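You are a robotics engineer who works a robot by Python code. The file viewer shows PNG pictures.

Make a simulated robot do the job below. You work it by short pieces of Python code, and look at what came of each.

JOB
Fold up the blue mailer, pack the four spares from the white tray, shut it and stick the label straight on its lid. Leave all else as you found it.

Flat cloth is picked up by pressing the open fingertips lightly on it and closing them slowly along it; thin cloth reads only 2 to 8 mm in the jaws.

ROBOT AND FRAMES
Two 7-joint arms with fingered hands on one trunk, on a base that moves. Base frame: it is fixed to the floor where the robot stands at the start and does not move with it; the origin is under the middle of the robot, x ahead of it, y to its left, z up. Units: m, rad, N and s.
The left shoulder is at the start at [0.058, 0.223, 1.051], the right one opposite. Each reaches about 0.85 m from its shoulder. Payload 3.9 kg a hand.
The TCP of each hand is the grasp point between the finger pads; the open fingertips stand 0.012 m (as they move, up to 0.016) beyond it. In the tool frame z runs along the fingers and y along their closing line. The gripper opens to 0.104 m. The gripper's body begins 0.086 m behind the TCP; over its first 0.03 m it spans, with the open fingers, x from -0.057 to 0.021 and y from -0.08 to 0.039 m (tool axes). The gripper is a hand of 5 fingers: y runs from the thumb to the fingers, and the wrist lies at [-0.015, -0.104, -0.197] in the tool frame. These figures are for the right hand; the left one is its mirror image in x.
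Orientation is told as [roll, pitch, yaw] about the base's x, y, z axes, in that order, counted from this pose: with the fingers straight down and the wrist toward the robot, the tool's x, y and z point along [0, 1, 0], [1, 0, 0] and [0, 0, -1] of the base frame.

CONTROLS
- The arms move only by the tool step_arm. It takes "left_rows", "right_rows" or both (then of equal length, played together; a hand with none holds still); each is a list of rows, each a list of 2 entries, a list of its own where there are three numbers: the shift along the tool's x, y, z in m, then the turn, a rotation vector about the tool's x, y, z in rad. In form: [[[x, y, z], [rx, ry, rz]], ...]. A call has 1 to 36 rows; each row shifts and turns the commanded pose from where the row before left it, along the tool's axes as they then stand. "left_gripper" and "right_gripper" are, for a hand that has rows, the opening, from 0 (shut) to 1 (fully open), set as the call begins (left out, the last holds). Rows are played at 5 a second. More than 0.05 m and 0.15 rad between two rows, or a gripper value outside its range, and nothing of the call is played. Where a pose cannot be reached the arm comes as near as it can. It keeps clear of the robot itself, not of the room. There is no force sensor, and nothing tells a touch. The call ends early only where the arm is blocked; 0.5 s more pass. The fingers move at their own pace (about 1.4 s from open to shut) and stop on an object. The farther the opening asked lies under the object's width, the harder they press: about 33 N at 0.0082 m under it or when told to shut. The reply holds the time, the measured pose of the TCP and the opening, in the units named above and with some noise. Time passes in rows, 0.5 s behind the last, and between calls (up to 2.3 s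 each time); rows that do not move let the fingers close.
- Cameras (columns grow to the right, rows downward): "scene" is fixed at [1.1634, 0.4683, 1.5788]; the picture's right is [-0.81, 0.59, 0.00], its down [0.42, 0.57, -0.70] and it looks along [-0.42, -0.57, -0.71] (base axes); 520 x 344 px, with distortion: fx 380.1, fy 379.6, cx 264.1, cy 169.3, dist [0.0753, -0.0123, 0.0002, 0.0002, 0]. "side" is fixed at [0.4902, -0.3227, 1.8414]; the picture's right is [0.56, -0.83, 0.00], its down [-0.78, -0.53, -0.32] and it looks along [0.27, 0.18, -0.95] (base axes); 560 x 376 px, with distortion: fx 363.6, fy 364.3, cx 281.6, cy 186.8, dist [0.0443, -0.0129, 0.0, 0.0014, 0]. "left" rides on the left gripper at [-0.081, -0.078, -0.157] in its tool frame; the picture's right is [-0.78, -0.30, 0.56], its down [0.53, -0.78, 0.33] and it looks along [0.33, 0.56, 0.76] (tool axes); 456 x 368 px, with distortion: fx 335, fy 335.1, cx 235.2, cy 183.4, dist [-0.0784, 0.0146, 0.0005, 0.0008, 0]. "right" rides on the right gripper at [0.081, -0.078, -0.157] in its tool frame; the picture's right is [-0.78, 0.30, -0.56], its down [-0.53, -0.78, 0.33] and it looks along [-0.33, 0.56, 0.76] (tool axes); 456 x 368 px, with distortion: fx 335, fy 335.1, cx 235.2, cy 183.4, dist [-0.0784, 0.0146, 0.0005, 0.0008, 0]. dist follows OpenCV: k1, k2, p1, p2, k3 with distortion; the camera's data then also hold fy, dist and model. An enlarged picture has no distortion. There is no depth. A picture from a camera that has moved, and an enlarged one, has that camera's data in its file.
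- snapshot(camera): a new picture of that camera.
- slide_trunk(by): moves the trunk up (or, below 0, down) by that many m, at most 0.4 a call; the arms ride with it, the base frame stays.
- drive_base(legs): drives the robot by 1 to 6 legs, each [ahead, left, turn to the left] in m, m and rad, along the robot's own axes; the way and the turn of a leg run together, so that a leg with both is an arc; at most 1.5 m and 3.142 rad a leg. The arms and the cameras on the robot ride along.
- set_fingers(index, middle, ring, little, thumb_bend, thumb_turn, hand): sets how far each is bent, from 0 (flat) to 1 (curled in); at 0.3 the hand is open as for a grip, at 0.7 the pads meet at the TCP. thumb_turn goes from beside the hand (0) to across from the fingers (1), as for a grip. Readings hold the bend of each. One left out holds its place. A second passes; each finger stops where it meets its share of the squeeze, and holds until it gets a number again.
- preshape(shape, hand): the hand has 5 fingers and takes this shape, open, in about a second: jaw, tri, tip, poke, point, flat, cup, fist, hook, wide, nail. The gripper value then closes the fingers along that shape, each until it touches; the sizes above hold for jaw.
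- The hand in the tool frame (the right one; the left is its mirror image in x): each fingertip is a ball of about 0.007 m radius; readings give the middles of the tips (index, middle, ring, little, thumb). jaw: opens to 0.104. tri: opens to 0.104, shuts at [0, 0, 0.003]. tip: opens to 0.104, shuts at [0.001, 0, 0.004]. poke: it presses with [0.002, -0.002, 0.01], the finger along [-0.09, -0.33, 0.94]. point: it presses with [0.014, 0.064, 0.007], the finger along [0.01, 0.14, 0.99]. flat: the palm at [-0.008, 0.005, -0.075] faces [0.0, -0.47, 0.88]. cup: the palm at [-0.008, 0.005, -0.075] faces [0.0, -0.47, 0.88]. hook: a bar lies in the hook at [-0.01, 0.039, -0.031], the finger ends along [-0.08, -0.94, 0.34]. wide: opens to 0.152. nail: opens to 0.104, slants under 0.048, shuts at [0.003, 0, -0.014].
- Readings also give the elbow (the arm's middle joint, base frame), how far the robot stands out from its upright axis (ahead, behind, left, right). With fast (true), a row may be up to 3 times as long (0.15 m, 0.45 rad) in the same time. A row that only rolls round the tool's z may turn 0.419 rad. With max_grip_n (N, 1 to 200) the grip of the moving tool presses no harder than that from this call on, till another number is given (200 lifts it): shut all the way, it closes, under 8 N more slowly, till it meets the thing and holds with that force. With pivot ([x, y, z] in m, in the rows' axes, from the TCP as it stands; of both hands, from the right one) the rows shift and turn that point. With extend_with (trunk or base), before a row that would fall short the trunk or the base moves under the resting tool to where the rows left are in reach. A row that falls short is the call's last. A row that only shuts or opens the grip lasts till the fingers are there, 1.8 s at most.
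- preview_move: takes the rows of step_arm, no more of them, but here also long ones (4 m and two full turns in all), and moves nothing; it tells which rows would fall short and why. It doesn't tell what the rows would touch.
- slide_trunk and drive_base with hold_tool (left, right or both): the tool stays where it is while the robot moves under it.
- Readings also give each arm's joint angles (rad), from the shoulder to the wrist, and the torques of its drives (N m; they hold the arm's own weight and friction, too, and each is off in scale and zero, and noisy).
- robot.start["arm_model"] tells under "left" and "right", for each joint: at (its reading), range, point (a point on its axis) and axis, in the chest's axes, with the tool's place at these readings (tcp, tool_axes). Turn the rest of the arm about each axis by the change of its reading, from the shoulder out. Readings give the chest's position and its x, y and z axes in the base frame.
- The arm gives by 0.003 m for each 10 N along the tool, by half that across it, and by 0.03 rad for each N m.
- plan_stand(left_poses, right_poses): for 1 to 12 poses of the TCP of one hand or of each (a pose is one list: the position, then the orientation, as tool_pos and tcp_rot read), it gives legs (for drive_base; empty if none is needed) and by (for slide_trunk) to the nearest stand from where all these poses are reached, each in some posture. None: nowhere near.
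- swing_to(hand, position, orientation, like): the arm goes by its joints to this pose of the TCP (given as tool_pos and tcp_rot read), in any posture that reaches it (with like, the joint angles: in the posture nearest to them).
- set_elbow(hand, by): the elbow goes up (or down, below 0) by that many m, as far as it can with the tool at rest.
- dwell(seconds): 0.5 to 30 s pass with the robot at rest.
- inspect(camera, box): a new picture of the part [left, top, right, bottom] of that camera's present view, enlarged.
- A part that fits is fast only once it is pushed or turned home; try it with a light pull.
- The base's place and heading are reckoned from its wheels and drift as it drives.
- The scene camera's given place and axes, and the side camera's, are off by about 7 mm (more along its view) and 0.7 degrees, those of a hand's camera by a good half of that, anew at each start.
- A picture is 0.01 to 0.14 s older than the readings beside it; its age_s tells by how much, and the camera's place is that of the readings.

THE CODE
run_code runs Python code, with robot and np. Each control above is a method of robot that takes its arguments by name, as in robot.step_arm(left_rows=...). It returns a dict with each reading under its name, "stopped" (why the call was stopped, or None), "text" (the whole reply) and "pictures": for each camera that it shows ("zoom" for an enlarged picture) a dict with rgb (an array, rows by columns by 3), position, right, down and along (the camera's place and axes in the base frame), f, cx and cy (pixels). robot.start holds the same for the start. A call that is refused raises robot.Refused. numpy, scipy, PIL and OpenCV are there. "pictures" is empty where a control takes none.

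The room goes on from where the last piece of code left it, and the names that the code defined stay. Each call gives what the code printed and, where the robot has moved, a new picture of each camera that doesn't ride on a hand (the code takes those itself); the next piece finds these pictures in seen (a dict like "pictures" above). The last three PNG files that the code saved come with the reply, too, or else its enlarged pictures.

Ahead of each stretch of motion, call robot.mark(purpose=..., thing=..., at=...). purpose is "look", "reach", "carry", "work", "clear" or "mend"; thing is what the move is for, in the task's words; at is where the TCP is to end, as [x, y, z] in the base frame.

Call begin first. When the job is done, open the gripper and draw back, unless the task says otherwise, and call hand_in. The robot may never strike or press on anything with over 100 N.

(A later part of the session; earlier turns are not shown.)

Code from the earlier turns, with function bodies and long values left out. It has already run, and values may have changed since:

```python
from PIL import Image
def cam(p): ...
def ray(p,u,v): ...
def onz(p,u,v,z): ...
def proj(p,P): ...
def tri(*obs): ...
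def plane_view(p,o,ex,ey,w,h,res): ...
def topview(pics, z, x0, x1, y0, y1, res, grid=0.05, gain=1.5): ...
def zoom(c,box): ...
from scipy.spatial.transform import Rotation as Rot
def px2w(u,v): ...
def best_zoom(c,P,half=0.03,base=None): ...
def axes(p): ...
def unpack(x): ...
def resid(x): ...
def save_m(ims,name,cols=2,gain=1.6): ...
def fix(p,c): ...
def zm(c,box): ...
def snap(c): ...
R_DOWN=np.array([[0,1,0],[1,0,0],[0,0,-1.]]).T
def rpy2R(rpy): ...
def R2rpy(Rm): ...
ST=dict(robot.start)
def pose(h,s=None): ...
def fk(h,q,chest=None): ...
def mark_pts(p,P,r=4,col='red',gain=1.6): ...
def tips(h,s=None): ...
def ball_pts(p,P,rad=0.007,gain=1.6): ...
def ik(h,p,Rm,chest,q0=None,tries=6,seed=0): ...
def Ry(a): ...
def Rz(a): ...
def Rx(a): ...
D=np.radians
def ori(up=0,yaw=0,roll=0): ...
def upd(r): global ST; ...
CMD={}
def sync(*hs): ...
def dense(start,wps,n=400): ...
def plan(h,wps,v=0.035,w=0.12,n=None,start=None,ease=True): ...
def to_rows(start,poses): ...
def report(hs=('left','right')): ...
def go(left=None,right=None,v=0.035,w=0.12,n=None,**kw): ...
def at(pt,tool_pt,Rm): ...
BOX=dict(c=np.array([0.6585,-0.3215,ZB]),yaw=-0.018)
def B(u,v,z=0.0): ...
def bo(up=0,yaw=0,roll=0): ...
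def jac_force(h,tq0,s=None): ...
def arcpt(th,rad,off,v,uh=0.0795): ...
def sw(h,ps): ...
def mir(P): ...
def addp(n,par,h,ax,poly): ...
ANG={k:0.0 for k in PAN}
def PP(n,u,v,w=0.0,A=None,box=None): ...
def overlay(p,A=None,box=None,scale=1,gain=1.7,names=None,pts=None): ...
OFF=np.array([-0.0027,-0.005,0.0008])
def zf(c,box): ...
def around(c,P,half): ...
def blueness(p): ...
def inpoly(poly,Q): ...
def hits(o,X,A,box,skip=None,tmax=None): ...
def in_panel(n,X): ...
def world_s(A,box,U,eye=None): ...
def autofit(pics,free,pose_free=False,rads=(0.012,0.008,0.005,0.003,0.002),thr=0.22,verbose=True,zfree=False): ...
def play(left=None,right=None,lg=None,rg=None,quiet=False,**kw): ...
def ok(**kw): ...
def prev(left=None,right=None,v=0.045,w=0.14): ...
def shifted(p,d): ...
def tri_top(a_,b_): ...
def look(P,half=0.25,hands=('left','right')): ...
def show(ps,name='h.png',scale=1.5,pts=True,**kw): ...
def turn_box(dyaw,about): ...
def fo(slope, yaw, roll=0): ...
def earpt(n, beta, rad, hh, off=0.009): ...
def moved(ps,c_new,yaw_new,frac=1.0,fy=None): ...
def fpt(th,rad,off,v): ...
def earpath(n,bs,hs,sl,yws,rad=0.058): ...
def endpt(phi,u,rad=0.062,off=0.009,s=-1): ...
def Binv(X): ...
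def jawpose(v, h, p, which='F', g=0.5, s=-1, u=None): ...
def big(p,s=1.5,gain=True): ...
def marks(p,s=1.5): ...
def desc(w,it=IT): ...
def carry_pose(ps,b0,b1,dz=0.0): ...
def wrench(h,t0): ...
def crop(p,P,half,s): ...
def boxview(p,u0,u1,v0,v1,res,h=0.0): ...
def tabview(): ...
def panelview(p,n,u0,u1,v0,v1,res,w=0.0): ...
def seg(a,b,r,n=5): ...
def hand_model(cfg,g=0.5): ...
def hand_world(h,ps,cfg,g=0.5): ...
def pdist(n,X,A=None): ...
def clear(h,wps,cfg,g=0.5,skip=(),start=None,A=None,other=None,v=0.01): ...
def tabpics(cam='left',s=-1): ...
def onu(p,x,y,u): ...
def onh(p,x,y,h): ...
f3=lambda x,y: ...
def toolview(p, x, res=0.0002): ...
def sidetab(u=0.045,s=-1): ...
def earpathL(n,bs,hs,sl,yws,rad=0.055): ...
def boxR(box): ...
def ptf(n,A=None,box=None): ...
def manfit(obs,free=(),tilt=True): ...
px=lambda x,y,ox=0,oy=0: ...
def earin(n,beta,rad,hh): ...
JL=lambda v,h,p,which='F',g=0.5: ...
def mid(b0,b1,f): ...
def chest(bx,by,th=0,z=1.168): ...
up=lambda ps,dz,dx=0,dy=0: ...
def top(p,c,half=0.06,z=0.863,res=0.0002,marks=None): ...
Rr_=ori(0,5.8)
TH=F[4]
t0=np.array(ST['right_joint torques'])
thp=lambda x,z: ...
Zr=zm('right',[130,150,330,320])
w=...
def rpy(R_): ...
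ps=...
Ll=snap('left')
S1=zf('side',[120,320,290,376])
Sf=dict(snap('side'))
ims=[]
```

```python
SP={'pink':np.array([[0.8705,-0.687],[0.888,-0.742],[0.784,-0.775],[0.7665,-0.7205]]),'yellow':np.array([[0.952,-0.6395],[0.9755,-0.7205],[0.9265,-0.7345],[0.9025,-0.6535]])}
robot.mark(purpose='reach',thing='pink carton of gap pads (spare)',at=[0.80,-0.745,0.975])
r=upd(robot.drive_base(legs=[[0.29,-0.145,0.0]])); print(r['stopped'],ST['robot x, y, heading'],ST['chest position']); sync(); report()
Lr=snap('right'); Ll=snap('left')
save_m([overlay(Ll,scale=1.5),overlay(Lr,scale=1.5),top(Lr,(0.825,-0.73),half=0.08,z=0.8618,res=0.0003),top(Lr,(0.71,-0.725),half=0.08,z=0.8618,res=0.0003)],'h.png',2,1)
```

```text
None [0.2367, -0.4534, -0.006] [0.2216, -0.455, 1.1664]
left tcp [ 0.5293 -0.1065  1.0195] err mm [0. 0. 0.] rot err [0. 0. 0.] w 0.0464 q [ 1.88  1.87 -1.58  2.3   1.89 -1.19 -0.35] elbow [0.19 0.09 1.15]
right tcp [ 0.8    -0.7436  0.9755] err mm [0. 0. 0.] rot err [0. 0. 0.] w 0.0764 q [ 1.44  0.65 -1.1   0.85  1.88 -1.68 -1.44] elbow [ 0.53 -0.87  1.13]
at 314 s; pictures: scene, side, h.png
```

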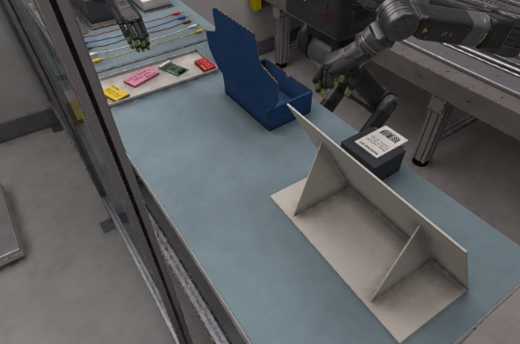

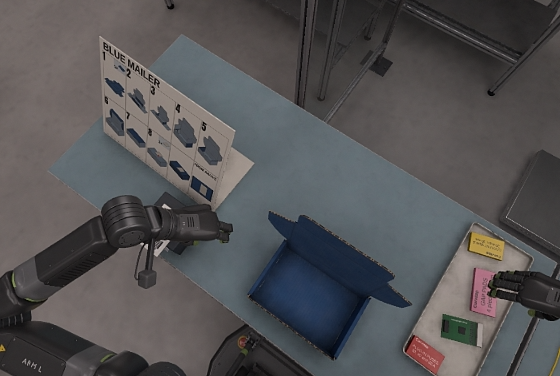

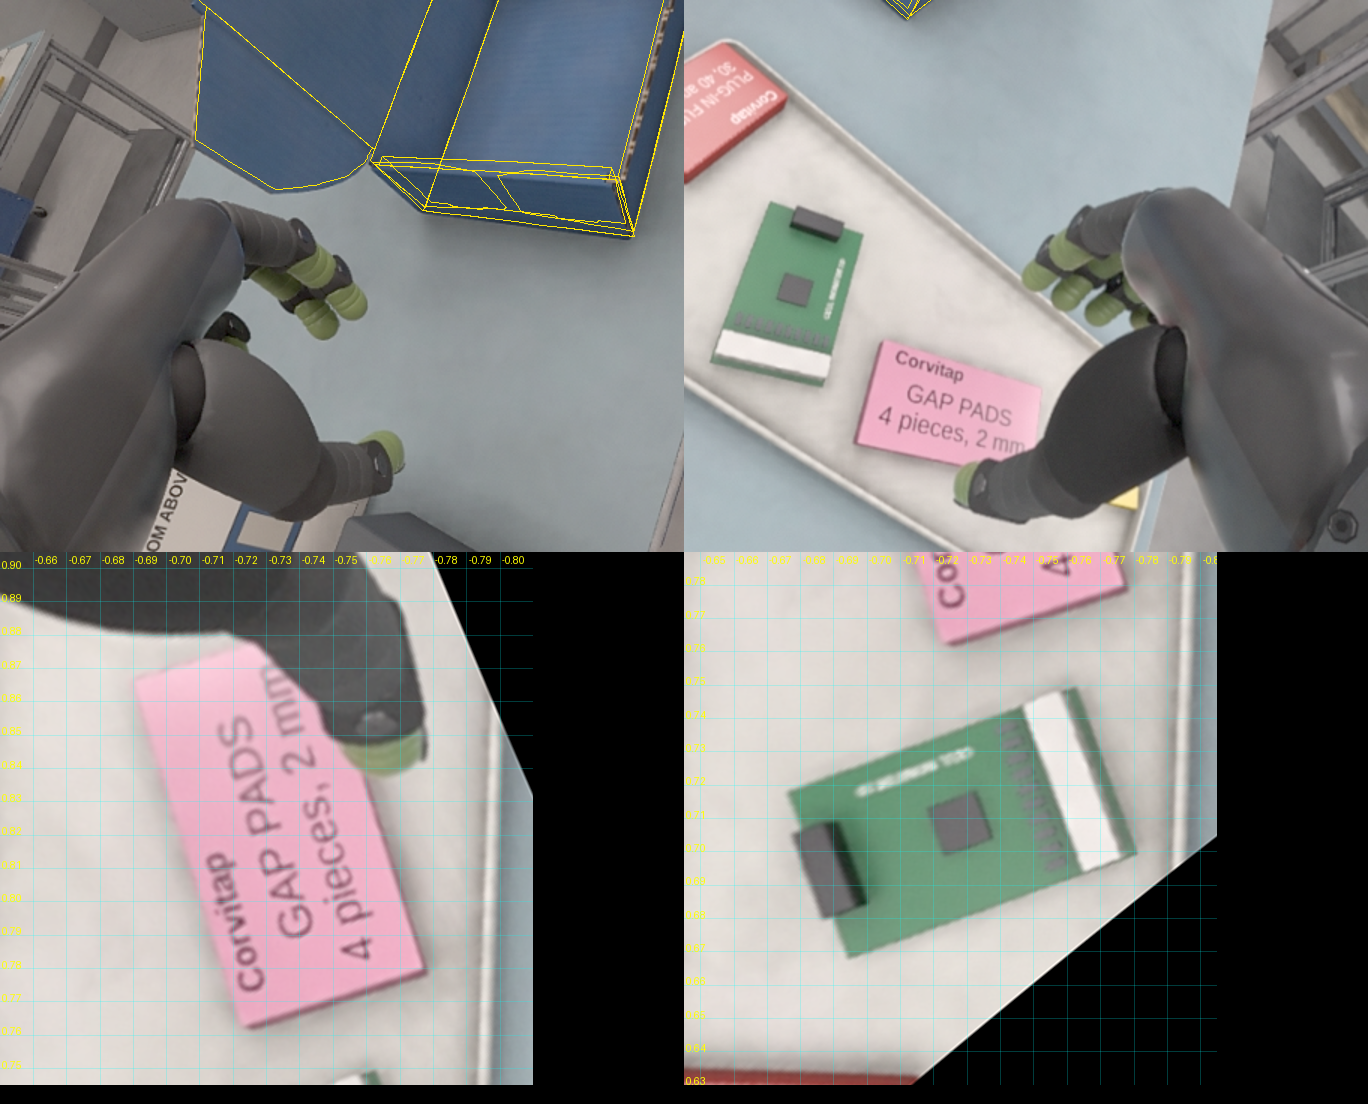

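```python
OFF=OFF+np.array([-0.003,-0.001,0])
Rp=ori(0,107.8); cp=np.array([0.8232,-0.7341])
w=[(np.r_[cp,0.90],Rp),(np.r_[cp,0.8638],Rp)]
robot.mark(purpose='reach',thing='pink carton of gap pads (spare)',at=list(w[-1][0]))
if ok(right=w):
    r=go(right=w,v=0.02,w=0.1)
    print(tips('right').round(4))
    if not r['bad'] and pose('right')[0][2]<0.867:
        r=play(right=[CMD['right']],rg=0.3,max_grip_n=14)
print(tips('right').round(4))
save_m([big(snap('right'),1.6),big(around('scene',np.r_[cp,0.86],0.09),1.6)],'a.png',2,1)
```

```text
preview(5): ['right hand would fall short: row 4 (row 4: the arm is stretched; short by 0.019 m and 0.017 rad; the last pose is in reach with the trunk moved by -0.15 m; with extend_with the robot looks for a place from which the rows are in reach)']
[[ 0.7905 -0.6997  0.9717]
 [ 0.8075 -0.6985  0.9721]
 [ 0.8242 -0.6973  0.9757]
 [ 0.8379 -0.6958  0.9885]
 [ 0.804  -0.7886  0.9725]]
at 314 s; pictures: scene, side, a.png
```

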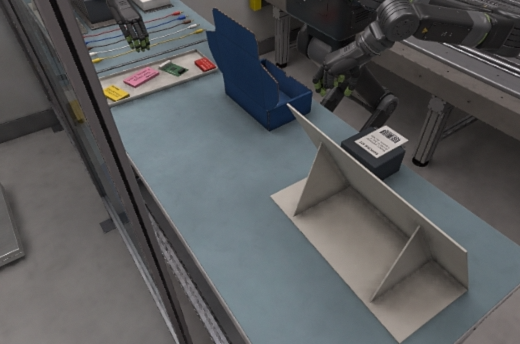

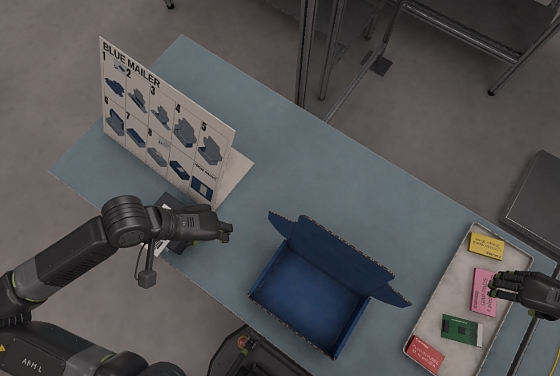

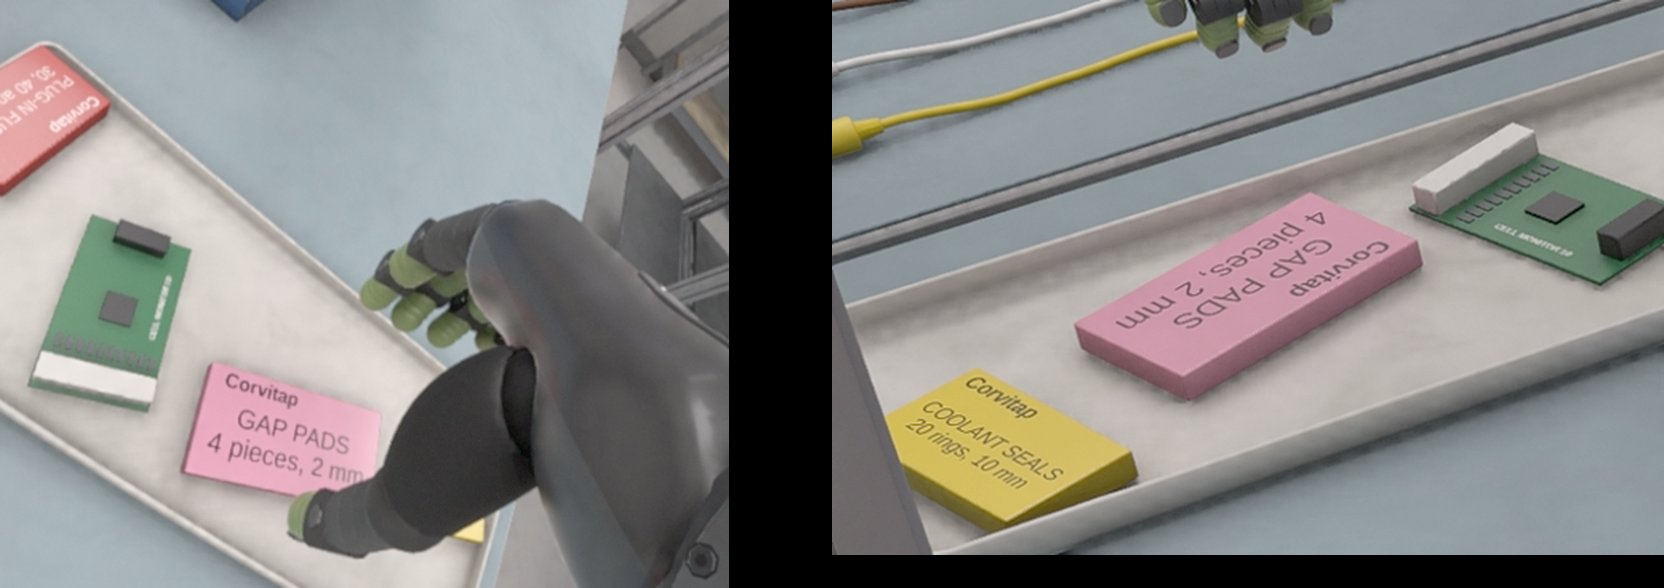

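```python
ax=np.array([np.cos(D(17.8)),np.sin(D(17.8))])
for yaw,roll,sh in[(107.8,0,0.012),(104,4,0.012),(104,-4,0.012),(102,5,0.012),(102,-5,0.012)]:
    R_=ori(0,yaw,roll); p=np.r_[cp-ax*sh,0.8638]; print(yaw,roll,round(sw('right',(p,R_)),4),(p+np.array(ST['right_fingertips'])@R_.T)[:,2].round(4))
```

```text
107.8 0 0.6287 [0.8598 0.8602 0.8638 0.8766 0.861 ]
104 4 0.6354 [0.8602 0.8594 0.8618 0.8737 0.861 ]
104 -4 0.6114 [0.8594 0.861  0.8658 0.8795 0.861 ]
102 5 0.6358 [0.8603 0.8592 0.8614 0.8729 0.861 ]
102 -5 0.6052 [0.8593 0.8612 0.8662 0.8802 0.861 ]
at 314 s; pictures: none, as the robot has not moved
```

```python
Rp=ori(0,105,-3); gp=cp-ax*0.010
w=[(np.r_[gp,0.90],Rp),(np.r_[gp,0.8638],Rp)]
robot.mark(purpose='reach',thing='pink carton of gap pads (spare)',at=list(w[-1][0]))
if ok(right=w):
    r=go(right=w,v=0.02,w=0.1)
    print(tips('right').round(4))
    if not r['bad'] and pose('right')[0][2]<0.867:
        r=play(right=[CMD['right']],rg=0.3,max_grip_n=14)
print(tips('right').round(4))
save_m([big(snap('right'),1.6),big(around('scene',np.r_[cp,0.86],0.09),1.6)],'a.png',2,1)
```

```text
preview(5): ['every row is in reach']
right tcp [ 0.8137 -0.7362  0.8652] err mm [0.  1.  1.4] rot err [-0.002 -0.     0.   ] w 0.0764 q [ 1.32  0.49 -1.1   0.56  1.8  -1.64 -1.84] elbow [ 0.54 -0.82  1.09]
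[[ 0.7969 -0.6947  0.8608]
 [ 0.8133 -0.6904  0.8621]
 [ 0.8294 -0.6863  0.8666]
 [ 0.8418 -0.6825  0.8801]
 [ 0.8258 -0.7798  0.8625]]
right tcp [ 0.8139 -0.7357  0.8663] err mm [0.2 1.5 2.5] rot err [ 0.002 -0.001  0.   ] w 0.0552 q [ 1.32  0.49 -1.1   0.56  1.8  -1.64 -1.84] elbow [ 0.54 -0.82  1.09]
[[ 0.8004 -0.7081  0.862 ]
 [ 0.817  -0.7034  0.863 ]
 [ 0.8329 -0.6992  0.868 ]
 [ 0.8472 -0.6973  0.8815]
 [ 0.8243 -0.774   0.8629]]
at 317 s; pictures: scene, side, a.png
```

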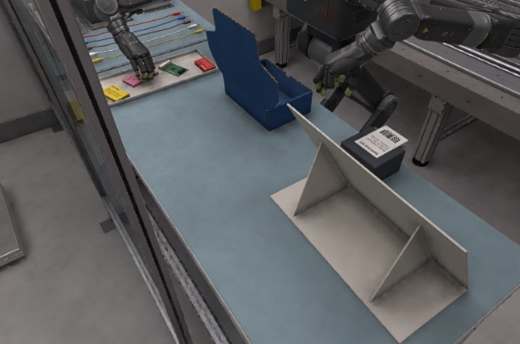

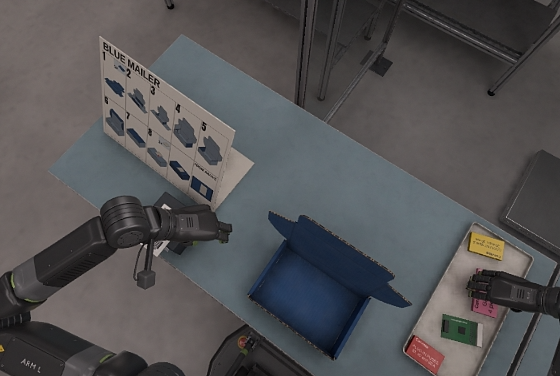

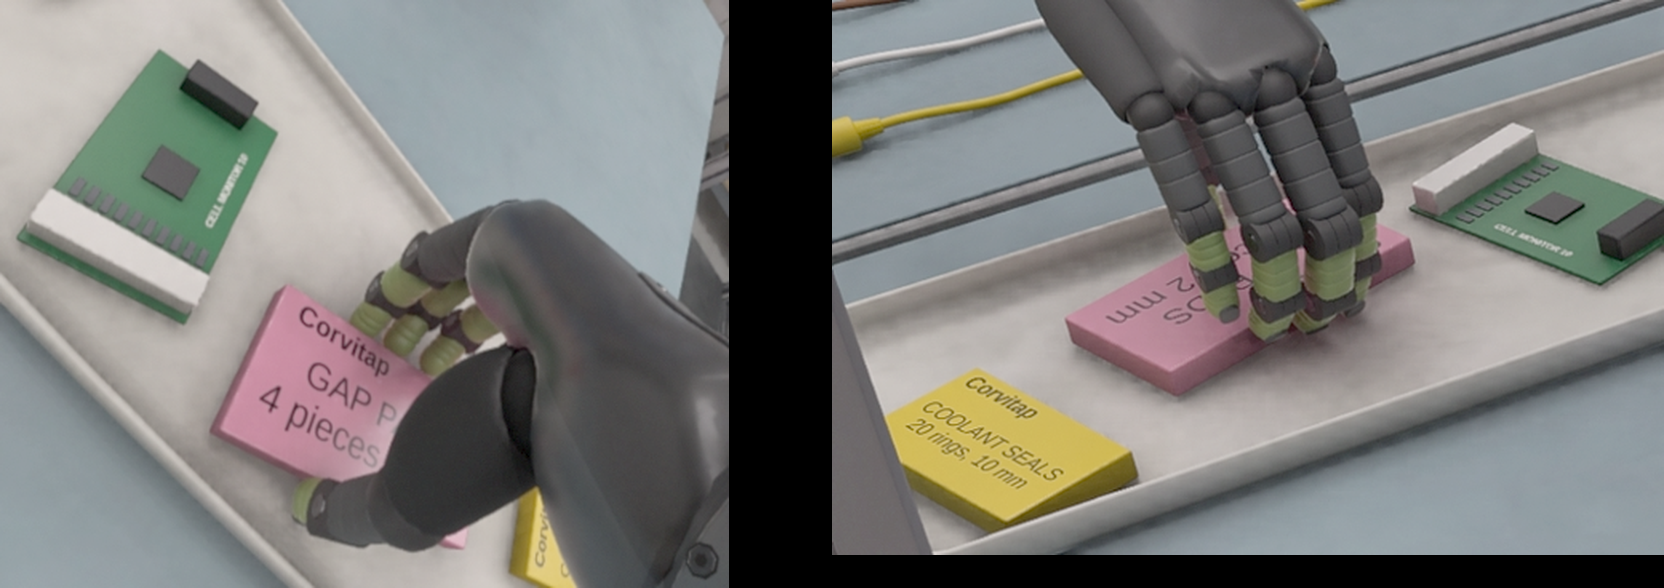

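```python
robot.mark(purpose='carry',thing='pink carton of gap pads into the mailer',at=[0.555,-0.32,0.866])
r=go(right=[up(CMD['right'],0.03,-0.004,0.002)],v=0.009)
save_m([big(snap('right'),1.6),big(around('scene',np.r_[cp,0.88],0.09),1.6)],'a.png',2,1)
```

```text
right tcp [ 0.8081 -0.7359  0.894 ] err mm [-1.6 -0.7  0.2] rot err [-0.003  0.002 -0.001] w 0.0488 q [ 1.34  0.54 -1.08  0.68  1.8  -1.66 -1.75] elbow [ 0.53 -0.84  1.09]
at 319 s; pictures: scene, side, a.png
```

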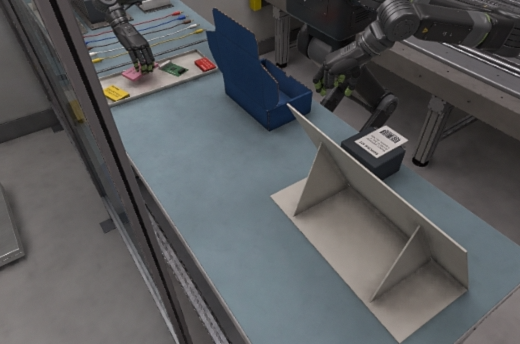

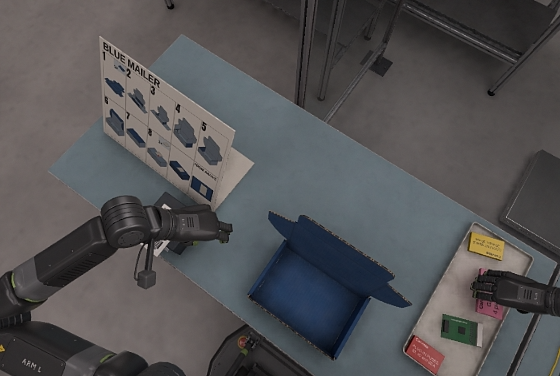

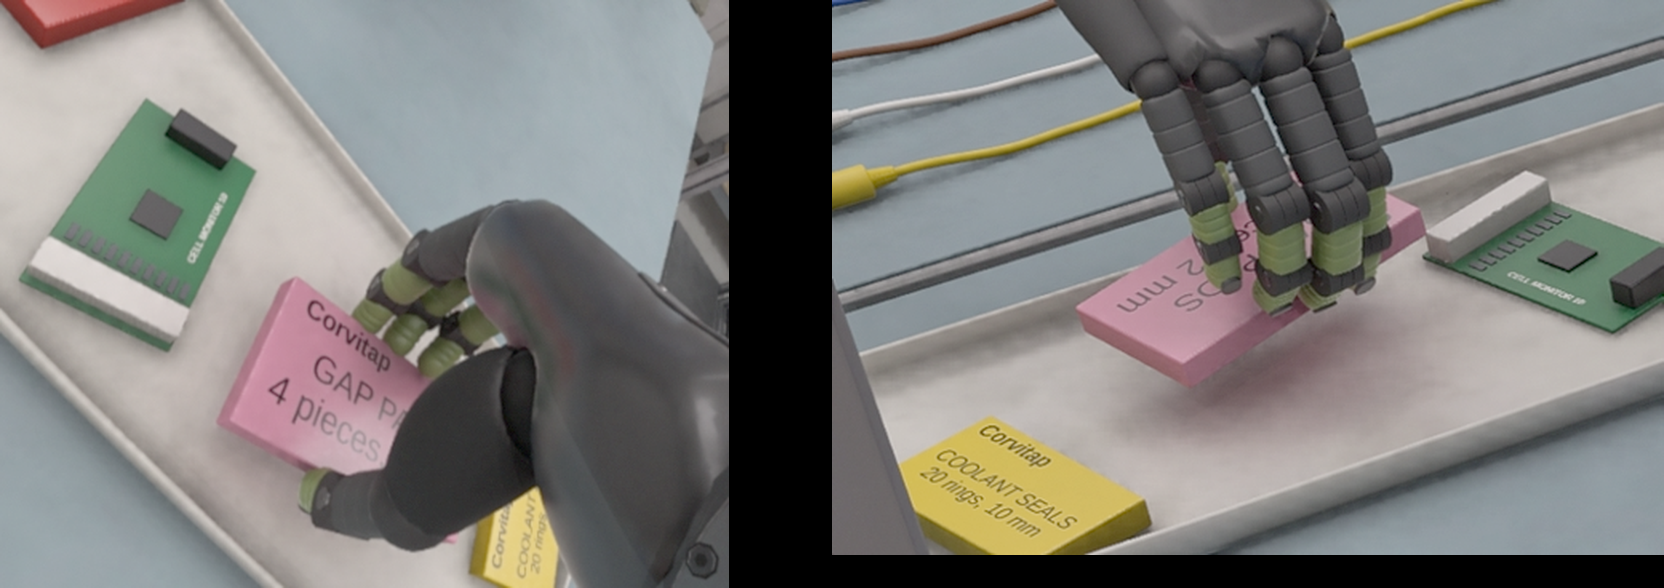

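```python
r=upd(robot.snapshot(camera='right')); print(ST['right_width'],np.round(ST['right_fingertips'],4),ST['right_bend'])
T=tips('right')
save_m([big(zm('right',[200,165,300,245]),1.6),big(zm('right',[170,270,260,342]),1.6),big(around('scene',T[1],0.03),1.6),big(around('side',T[1],0.03),1.4)],'a.png',2,1)
```

```text
0.0488 [[ 0.0058  0.031   0.0038]
 [-0.0113  0.0324  0.0051]
 [-0.0271  0.0293  0.0004]
 [-0.0416  0.0263 -0.012 ]
 [ 0.0005 -0.0358  0.0032]] [0.51, 0.51, 0.53, 0.58, 0.5, 1.0]
at 319 s; pictures: a.png
```

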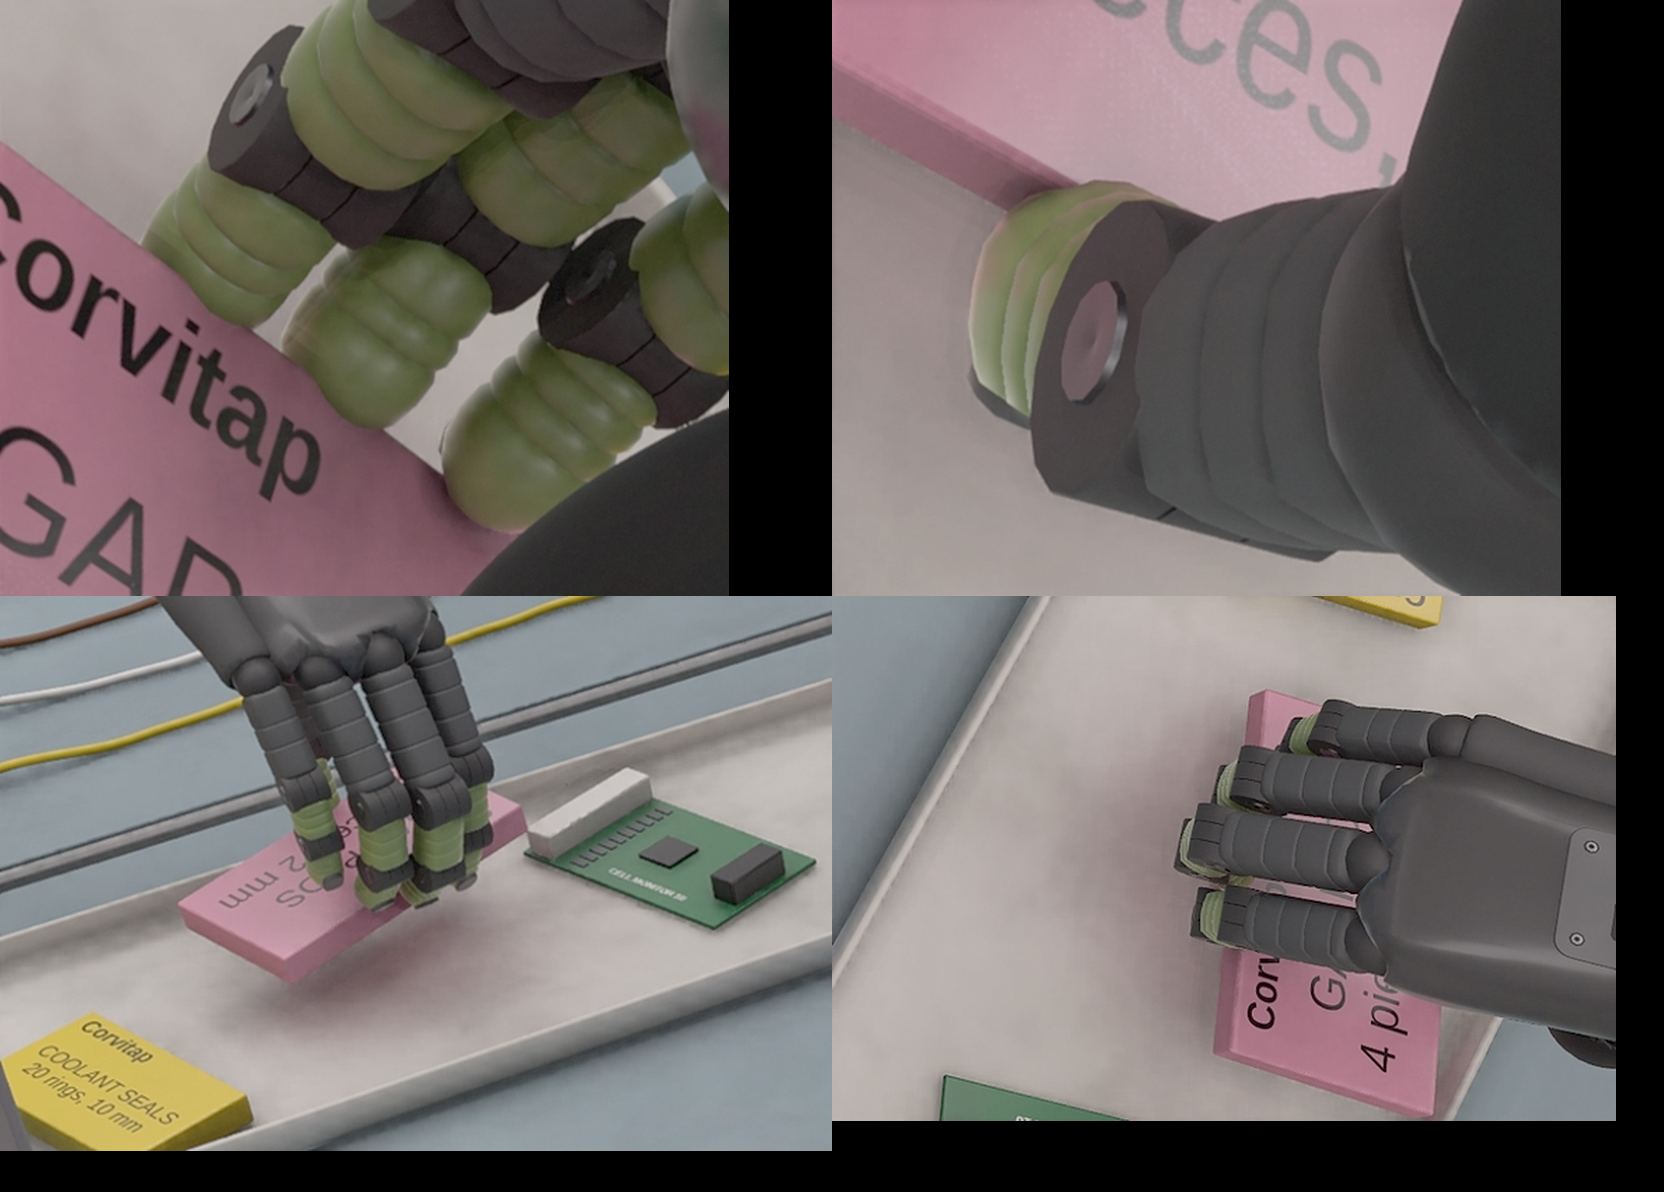

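```python
BOX['c']=BOX['c']+[-0.001,0.001,0]; ANG['front']=87
Rb=bo(0,90,-3)
w=[(np.array([0.72,-0.715,0.915]),ori(0,100,-3)),(np.array([0.59,-0.655,0.945]),ori(0,93,-3)),(np.array([0.55,-0.57,0.965]),Rb),(B(-0.007,-0.03,0.115),Rb),(B(-0.007,0.036,0.105),Rb)]
w2=[(B(-0.007,0.04,0.06),Rb),(B(-0.007,0.04,0.0175),Rb)]
print(clear('right',w+w2,'jaw',0.7,other=hand_world('left',CMD['left'],'jaw',0.45)))
if ok(right=w+w2): r=go(right=w,v=0.026,w=0.08)
V=look(B(0,0,0.1),0.25); show(V)
```

```text
{'brL': ('0.0105', 'fing', '67'), 'inL': ('0.0105', 'fing', '66'), 'floor': ('0.0032', 'fing', '67'), 'feL': ('0.012', 'fing', '67'), 'bench': ('0.0062', 'fing', '67')}
preview(17): ['every row is in reach']
right tcp [ 0.5503 -0.3288  0.9548] err mm [-0.8 -1.   0.3] rot err [-0.005 -0.005  0.003] w 0.0488 q [ 1.31  0.19 -1.32  1.96  1.23 -1.22  0.11] elbow [ 0.57 -0.73  1.07]
at 325 s; pictures: scene, side, h.png
```

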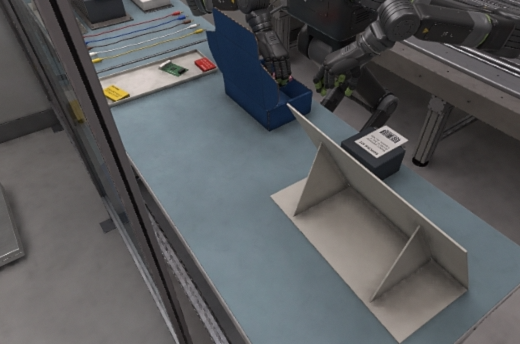

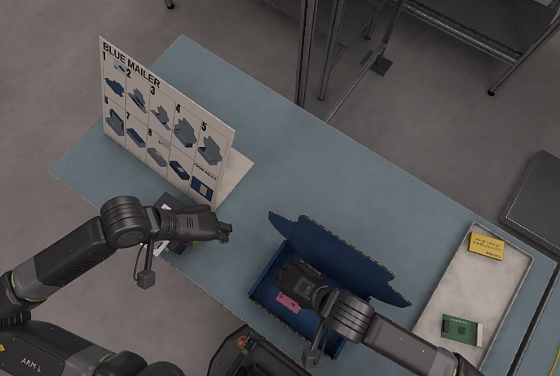

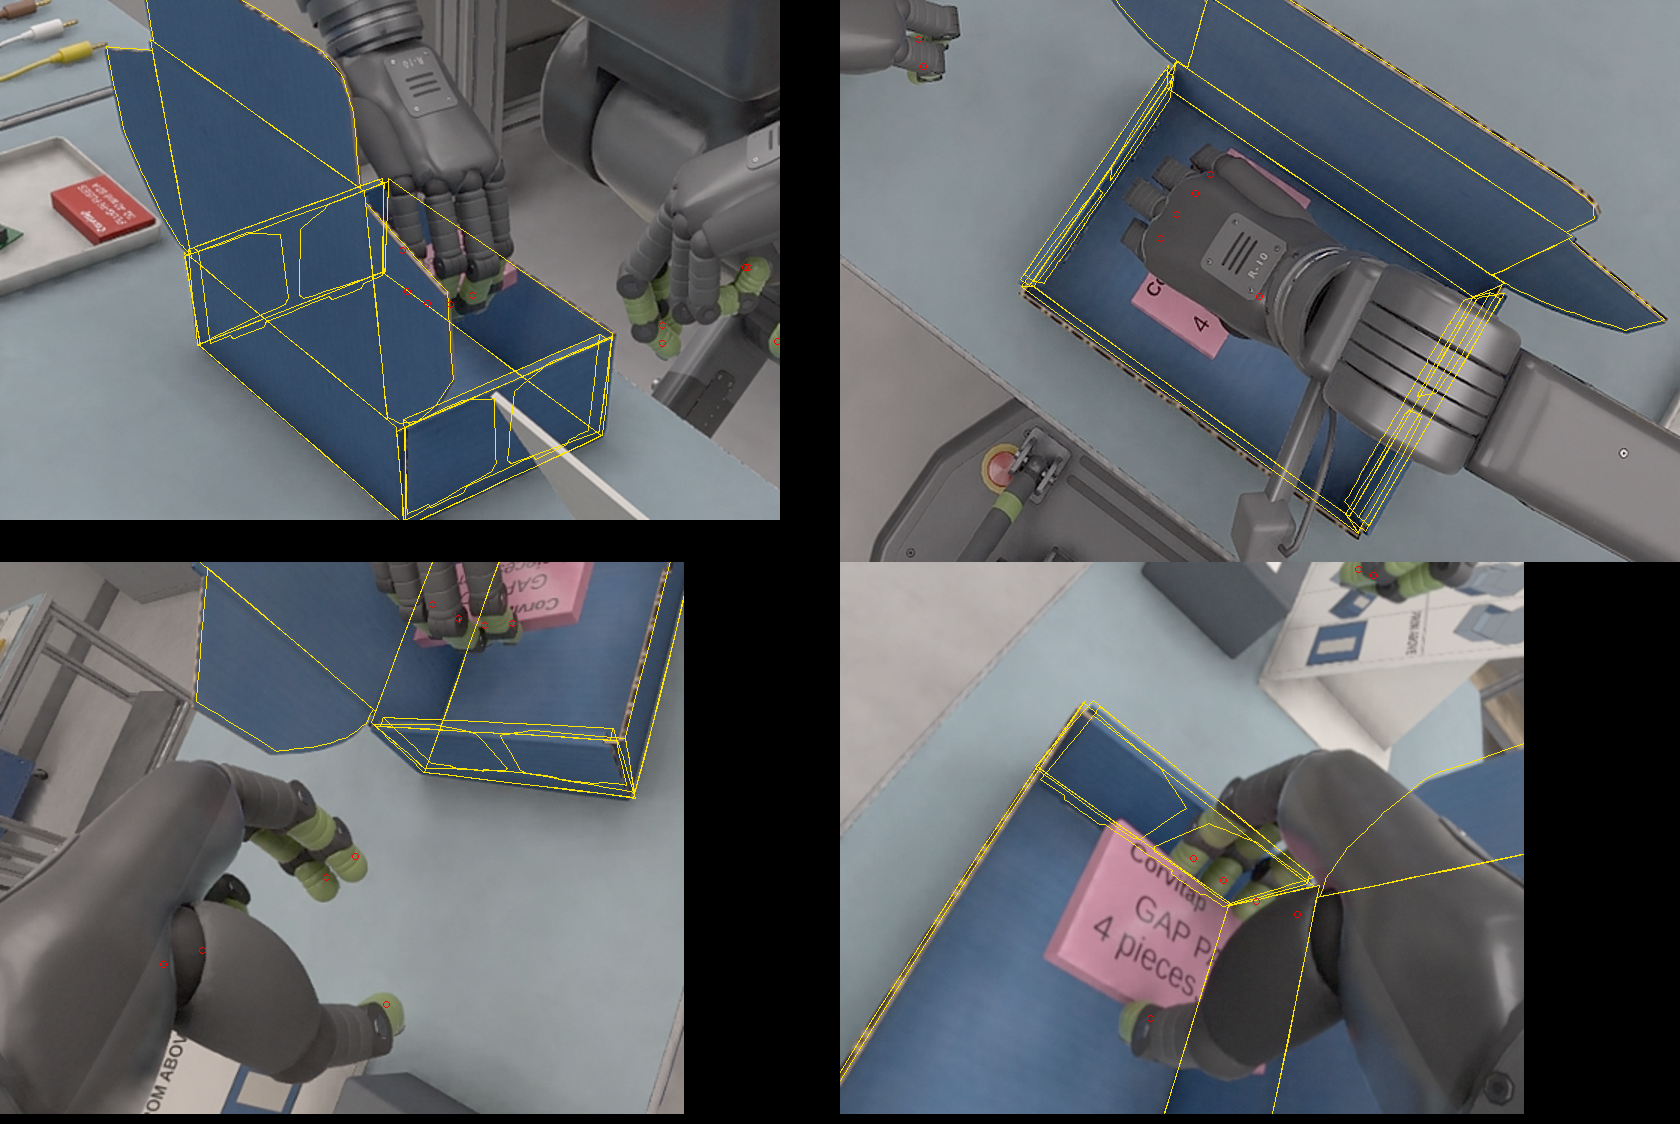

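```python
r=go(right=w2,v=0.018)
if not r['bad']:
    robot.mark(purpose='clear',thing='pink carton of gap pads',at=list(B(-0.01,0.03,0.11)))
    r=play(right=[CMD['right']],rg=0.68)
    w=[(B(-0.008,0.04,0.06),Rb),(B(-0.012,0.025,0.115),Rb)]
    r=go(right=w,v=0.03)
V=look(B(0,0,0.1),0.25); show(V)
Zs=around('side',np.r_[0.935,-0.685,0.86],0.1); Image.fromarray(top(Zs,(0.935,-0.685),half=0.07,z=0.8618,res=0.0002)).save('a.png')
```

```text
right tcp [ 0.5498 -0.3253  0.8688] err mm [-1.3 -1.5  1.8] rot err [ 0.001 -0.012  0.003] w 0.049 q [ 1.17  0.21 -1.45  1.9   1.07 -1.08  0.05] elbow [ 0.55 -0.73  1.03]
right tcp [ 0.5501 -0.3242  0.8671] err mm [-1.  -0.4  0.1] rot err [-0.005 -0.004  0.002] w 0.0729 q [ 1.16  0.21 -1.45  1.9   1.08 -1.09  0.04] elbow [ 0.55 -0.73  1.03]
right tcp [ 0.5459 -0.3401  0.9657] err mm [-0.1 -1.3  1.2] rot err [-0.003 -0.004  0.   ] w 0.0727 q [ 1.32  0.22 -1.3   2.01  1.25 -1.24  0.12] elbow [ 0.57 -0.74  1.08]
at 330 s; pictures: scene, side, h.png, a.png
```

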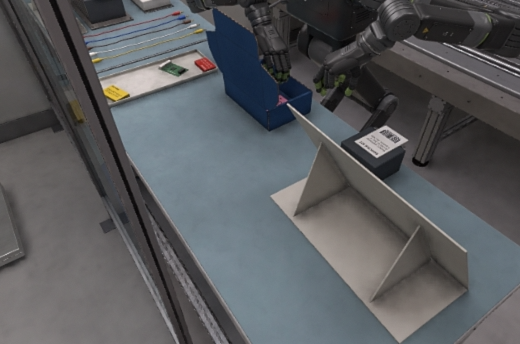

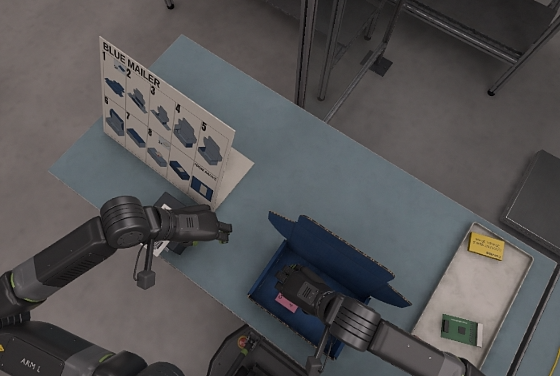

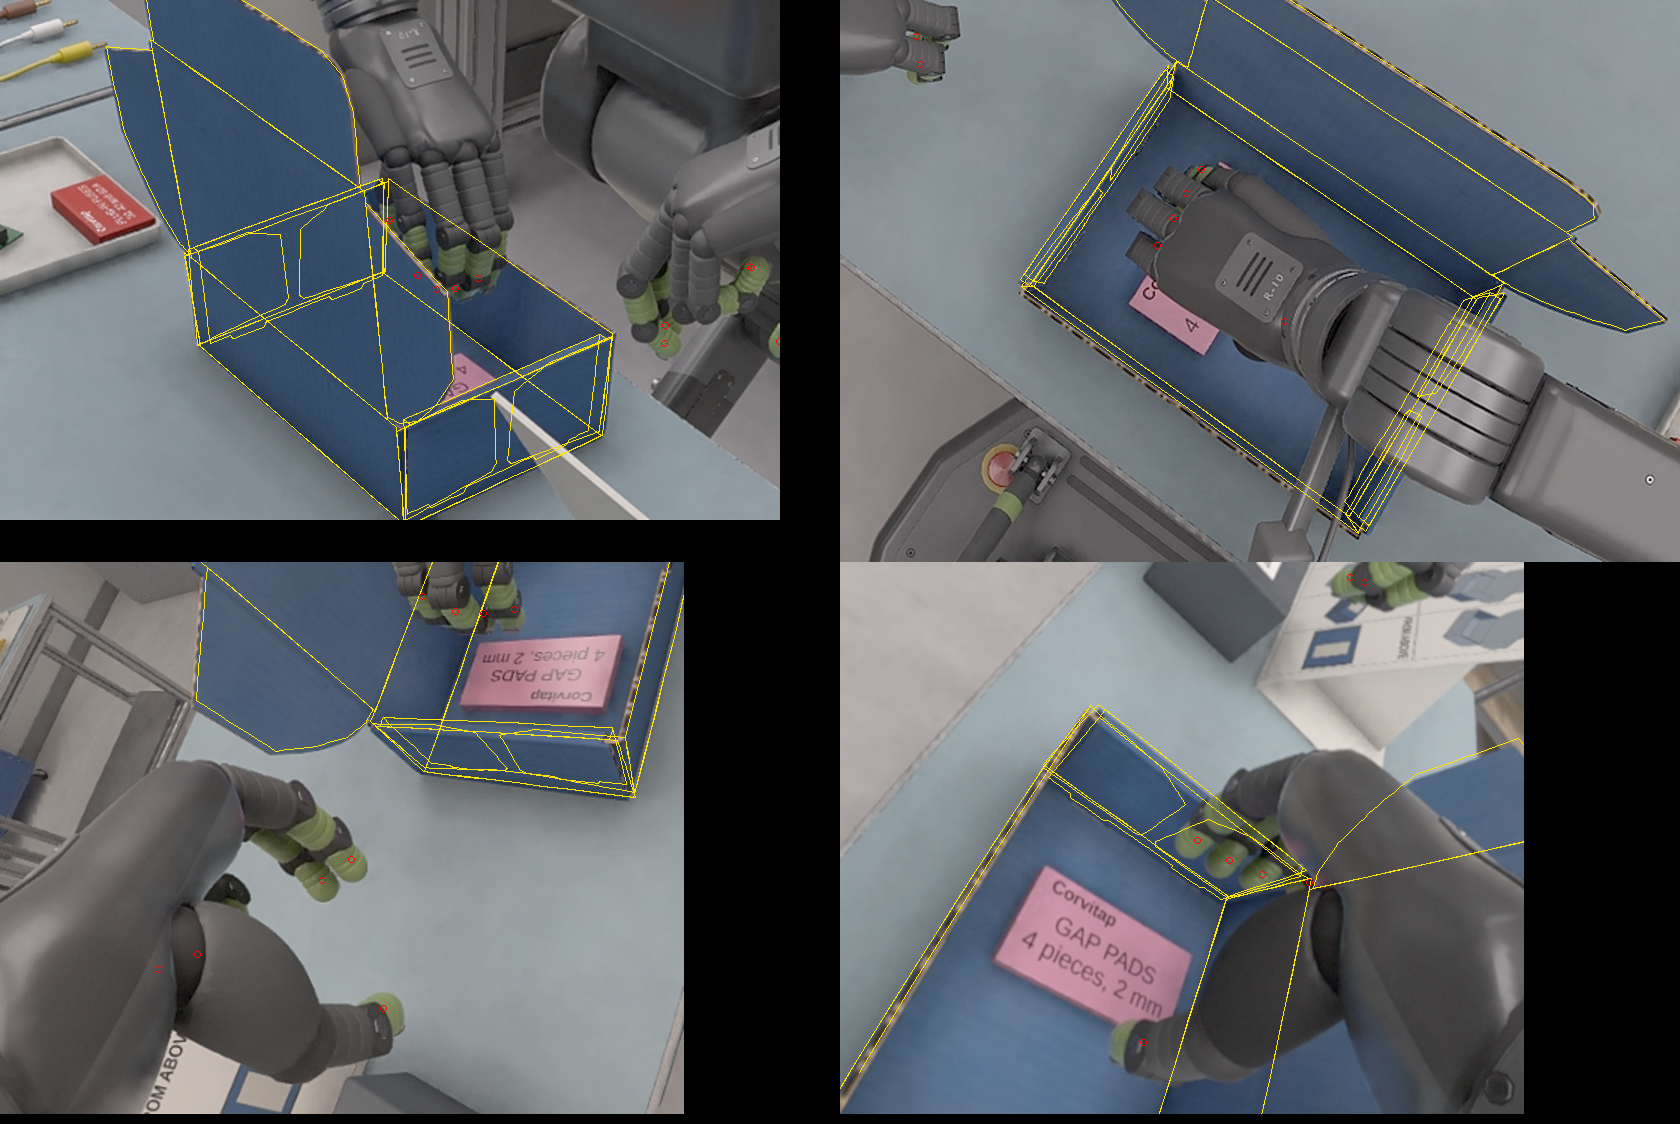

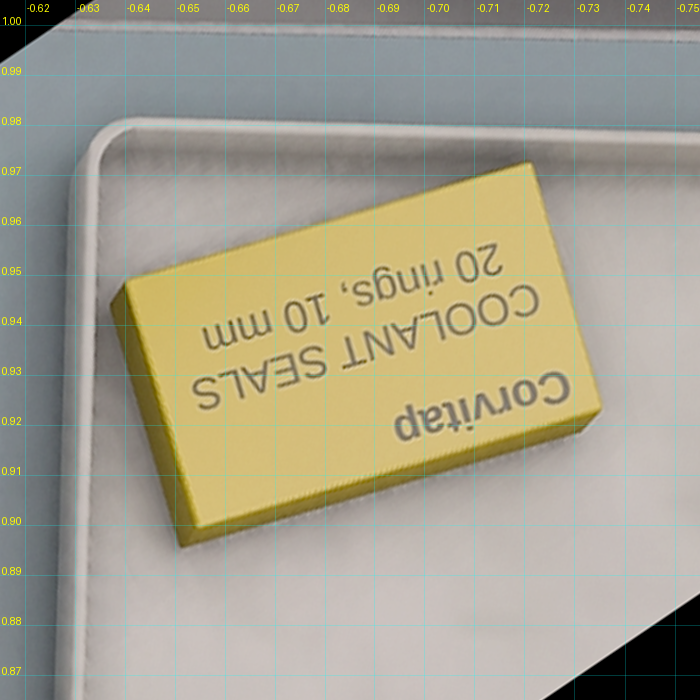

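```python
cy=np.array([0.9361,-0.688])+[-0.001,-0.002]; Ry_=ori(0,16.3); ly=np.array([-np.sin(D(16.3)),np.cos(D(16.3))]); fy=np.array([np.cos(D(16.3)),np.sin(D(16.3))])
gy=cy+ly*0.019
w=[(np.array([0.548,-0.55,0.97]),bo(0,85,0)),(np.array([0.60,-0.665,0.965]),ori(0,65)),(np.array([0.78,-0.69,0.955]),ori(0,35)),(np.r_[gy-fy*0.005,0.915],Ry_)]
print(clear('right',w,'jaw',0.7),sw('right',(np.r_[gy,0.864],Ry_)))
robot.mark(purpose='reach',thing='yellow carton of coolant seals (spare)',at=[gy[0],gy[1],0.864])
if ok(right=w+[(np.r_[gy,0.864],Ry_)]):
    r=go(right=w,v=0.04,w=0.12)
    if not r['bad']:
        r=upd(robot.preshape(shape='tri',hand='right')); print(np.round(ST['right_fingertips'],4))
Zr=zm('right',[120,130,360,340]); save_m([big(Zr,1.6),top(Zr,(0.935,-0.685),half=0.06,z=0.8618,res=0.0002)],'a.png',2,1)
```

```text
{} 0.5884653239439862
preview(18): ['every row is in reach']
right tcp [ 0.9256 -0.6746  0.9151] err mm [ 0.6 -1.4  0.1] rot err [-0.005  0.003  0.002] w 0.0727 q [ 1.33  0.48 -1.13  0.97  1.11 -1.03  0.13] elbow [ 0.55 -0.82  1.09]
[[ 0.0102  0.0543  0.0039]
 [-0.0088  0.0593  0.0044]
 [-0.0254 -0.0066 -0.054 ]
 [-0.0365 -0.0104 -0.0561]
 [-0.0003 -0.0592  0.0023]]
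at 335 s; pictures: scene, side, a.png
```

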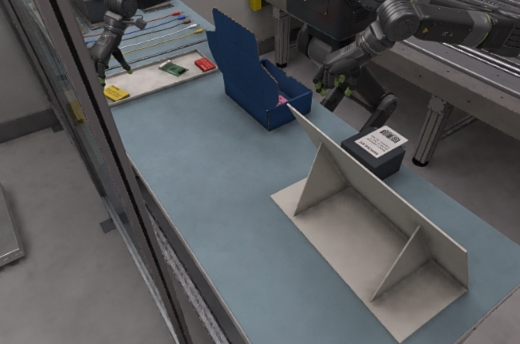

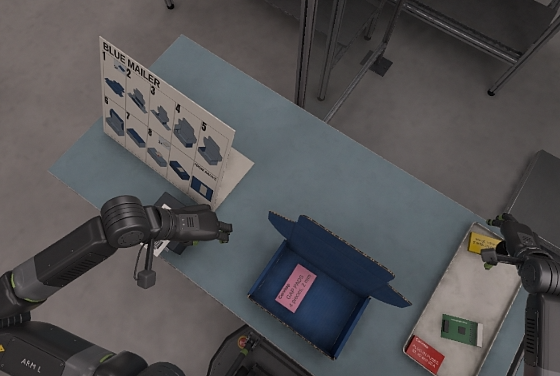

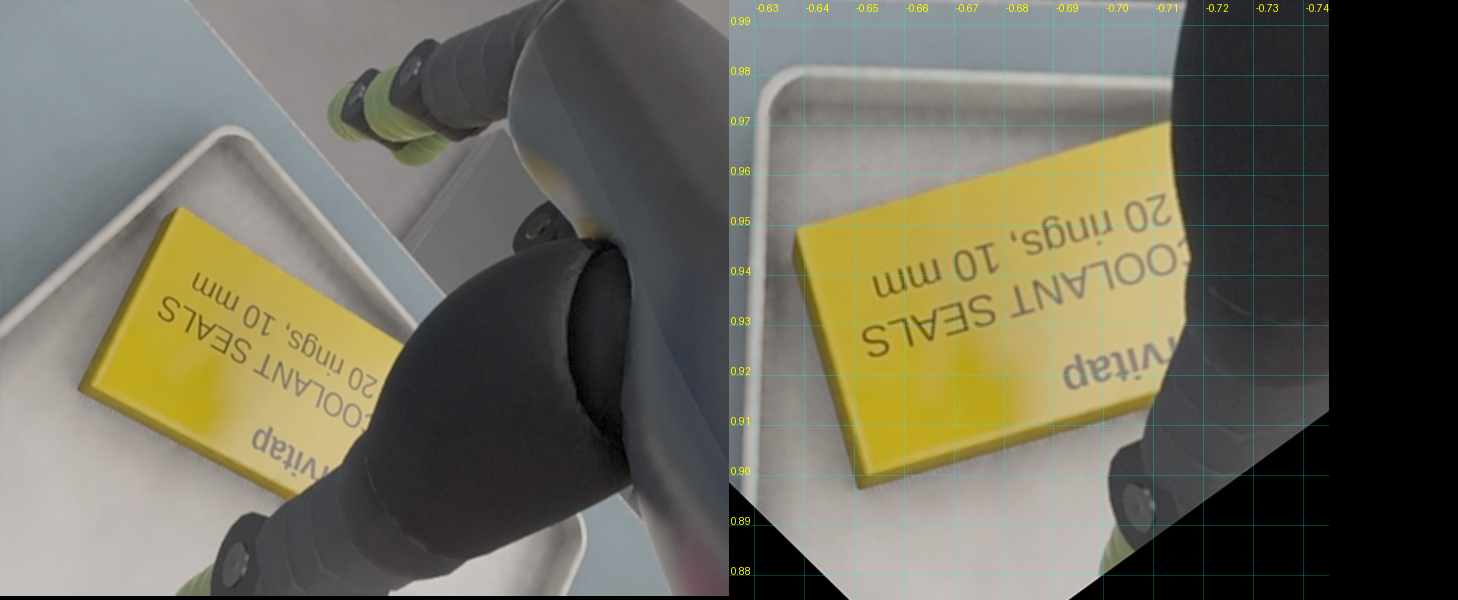

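```python
cy=np.array([0.9366,-0.686]); gy=cy+ly*0.020; Ry_=ori(0,13)
r=go(right=[(np.r_[gy-fy*0.003,0.885],Ry_)],v=0.012,rg=0.6)
F=np.array(ST['right_fingertips']); print(F.round(4))
def rel(P): return np.c_[(P[:,:2]-cy)@fy,(P[:,:2]-cy)@ly,P[:,2],0.9795+(P[:,1]+0.66)*0.025-P[:,0]]
print(rel(tips('right')).round(4))
Zr=zm('right',[120,130,360,340]); save_m([big(Zr,1.6),top(Zr,(0.935,-0.685),half=0.06,z=0.8618,res=0.0002,marks=tips('right')[[0,1,4]])],'a.png',2,1)
```

```text
right tcp [ 0.9274 -0.669   0.884 ] err mm [-0.7 -1.4 -1. ] rot err [ 0.001 -0.002  0.001] w 0.062 q [ 1.3   0.46 -1.18  0.96  1.06 -0.97  0.23] elbow [ 0.55 -0.81  1.08]
[[ 0.0085  0.0379  0.0042]
 [-0.0092  0.0389  0.004 ]
 [-0.0248 -0.0067 -0.0552]
 [-0.0363 -0.0083 -0.0624]
 [ 0.0003 -0.0384  0.003 ]]
[[ 0.0343  0.0252  0.8799  0.0173]
 [ 0.0343  0.0075  0.8801  0.0119]
 [-0.0123 -0.0055  0.9392  0.0522]
 [-0.0145 -0.0169  0.9463  0.0509]
 [-0.0424  0.0214  0.8809  0.0891]]
at 337 s; pictures: scene, side, a.png
```

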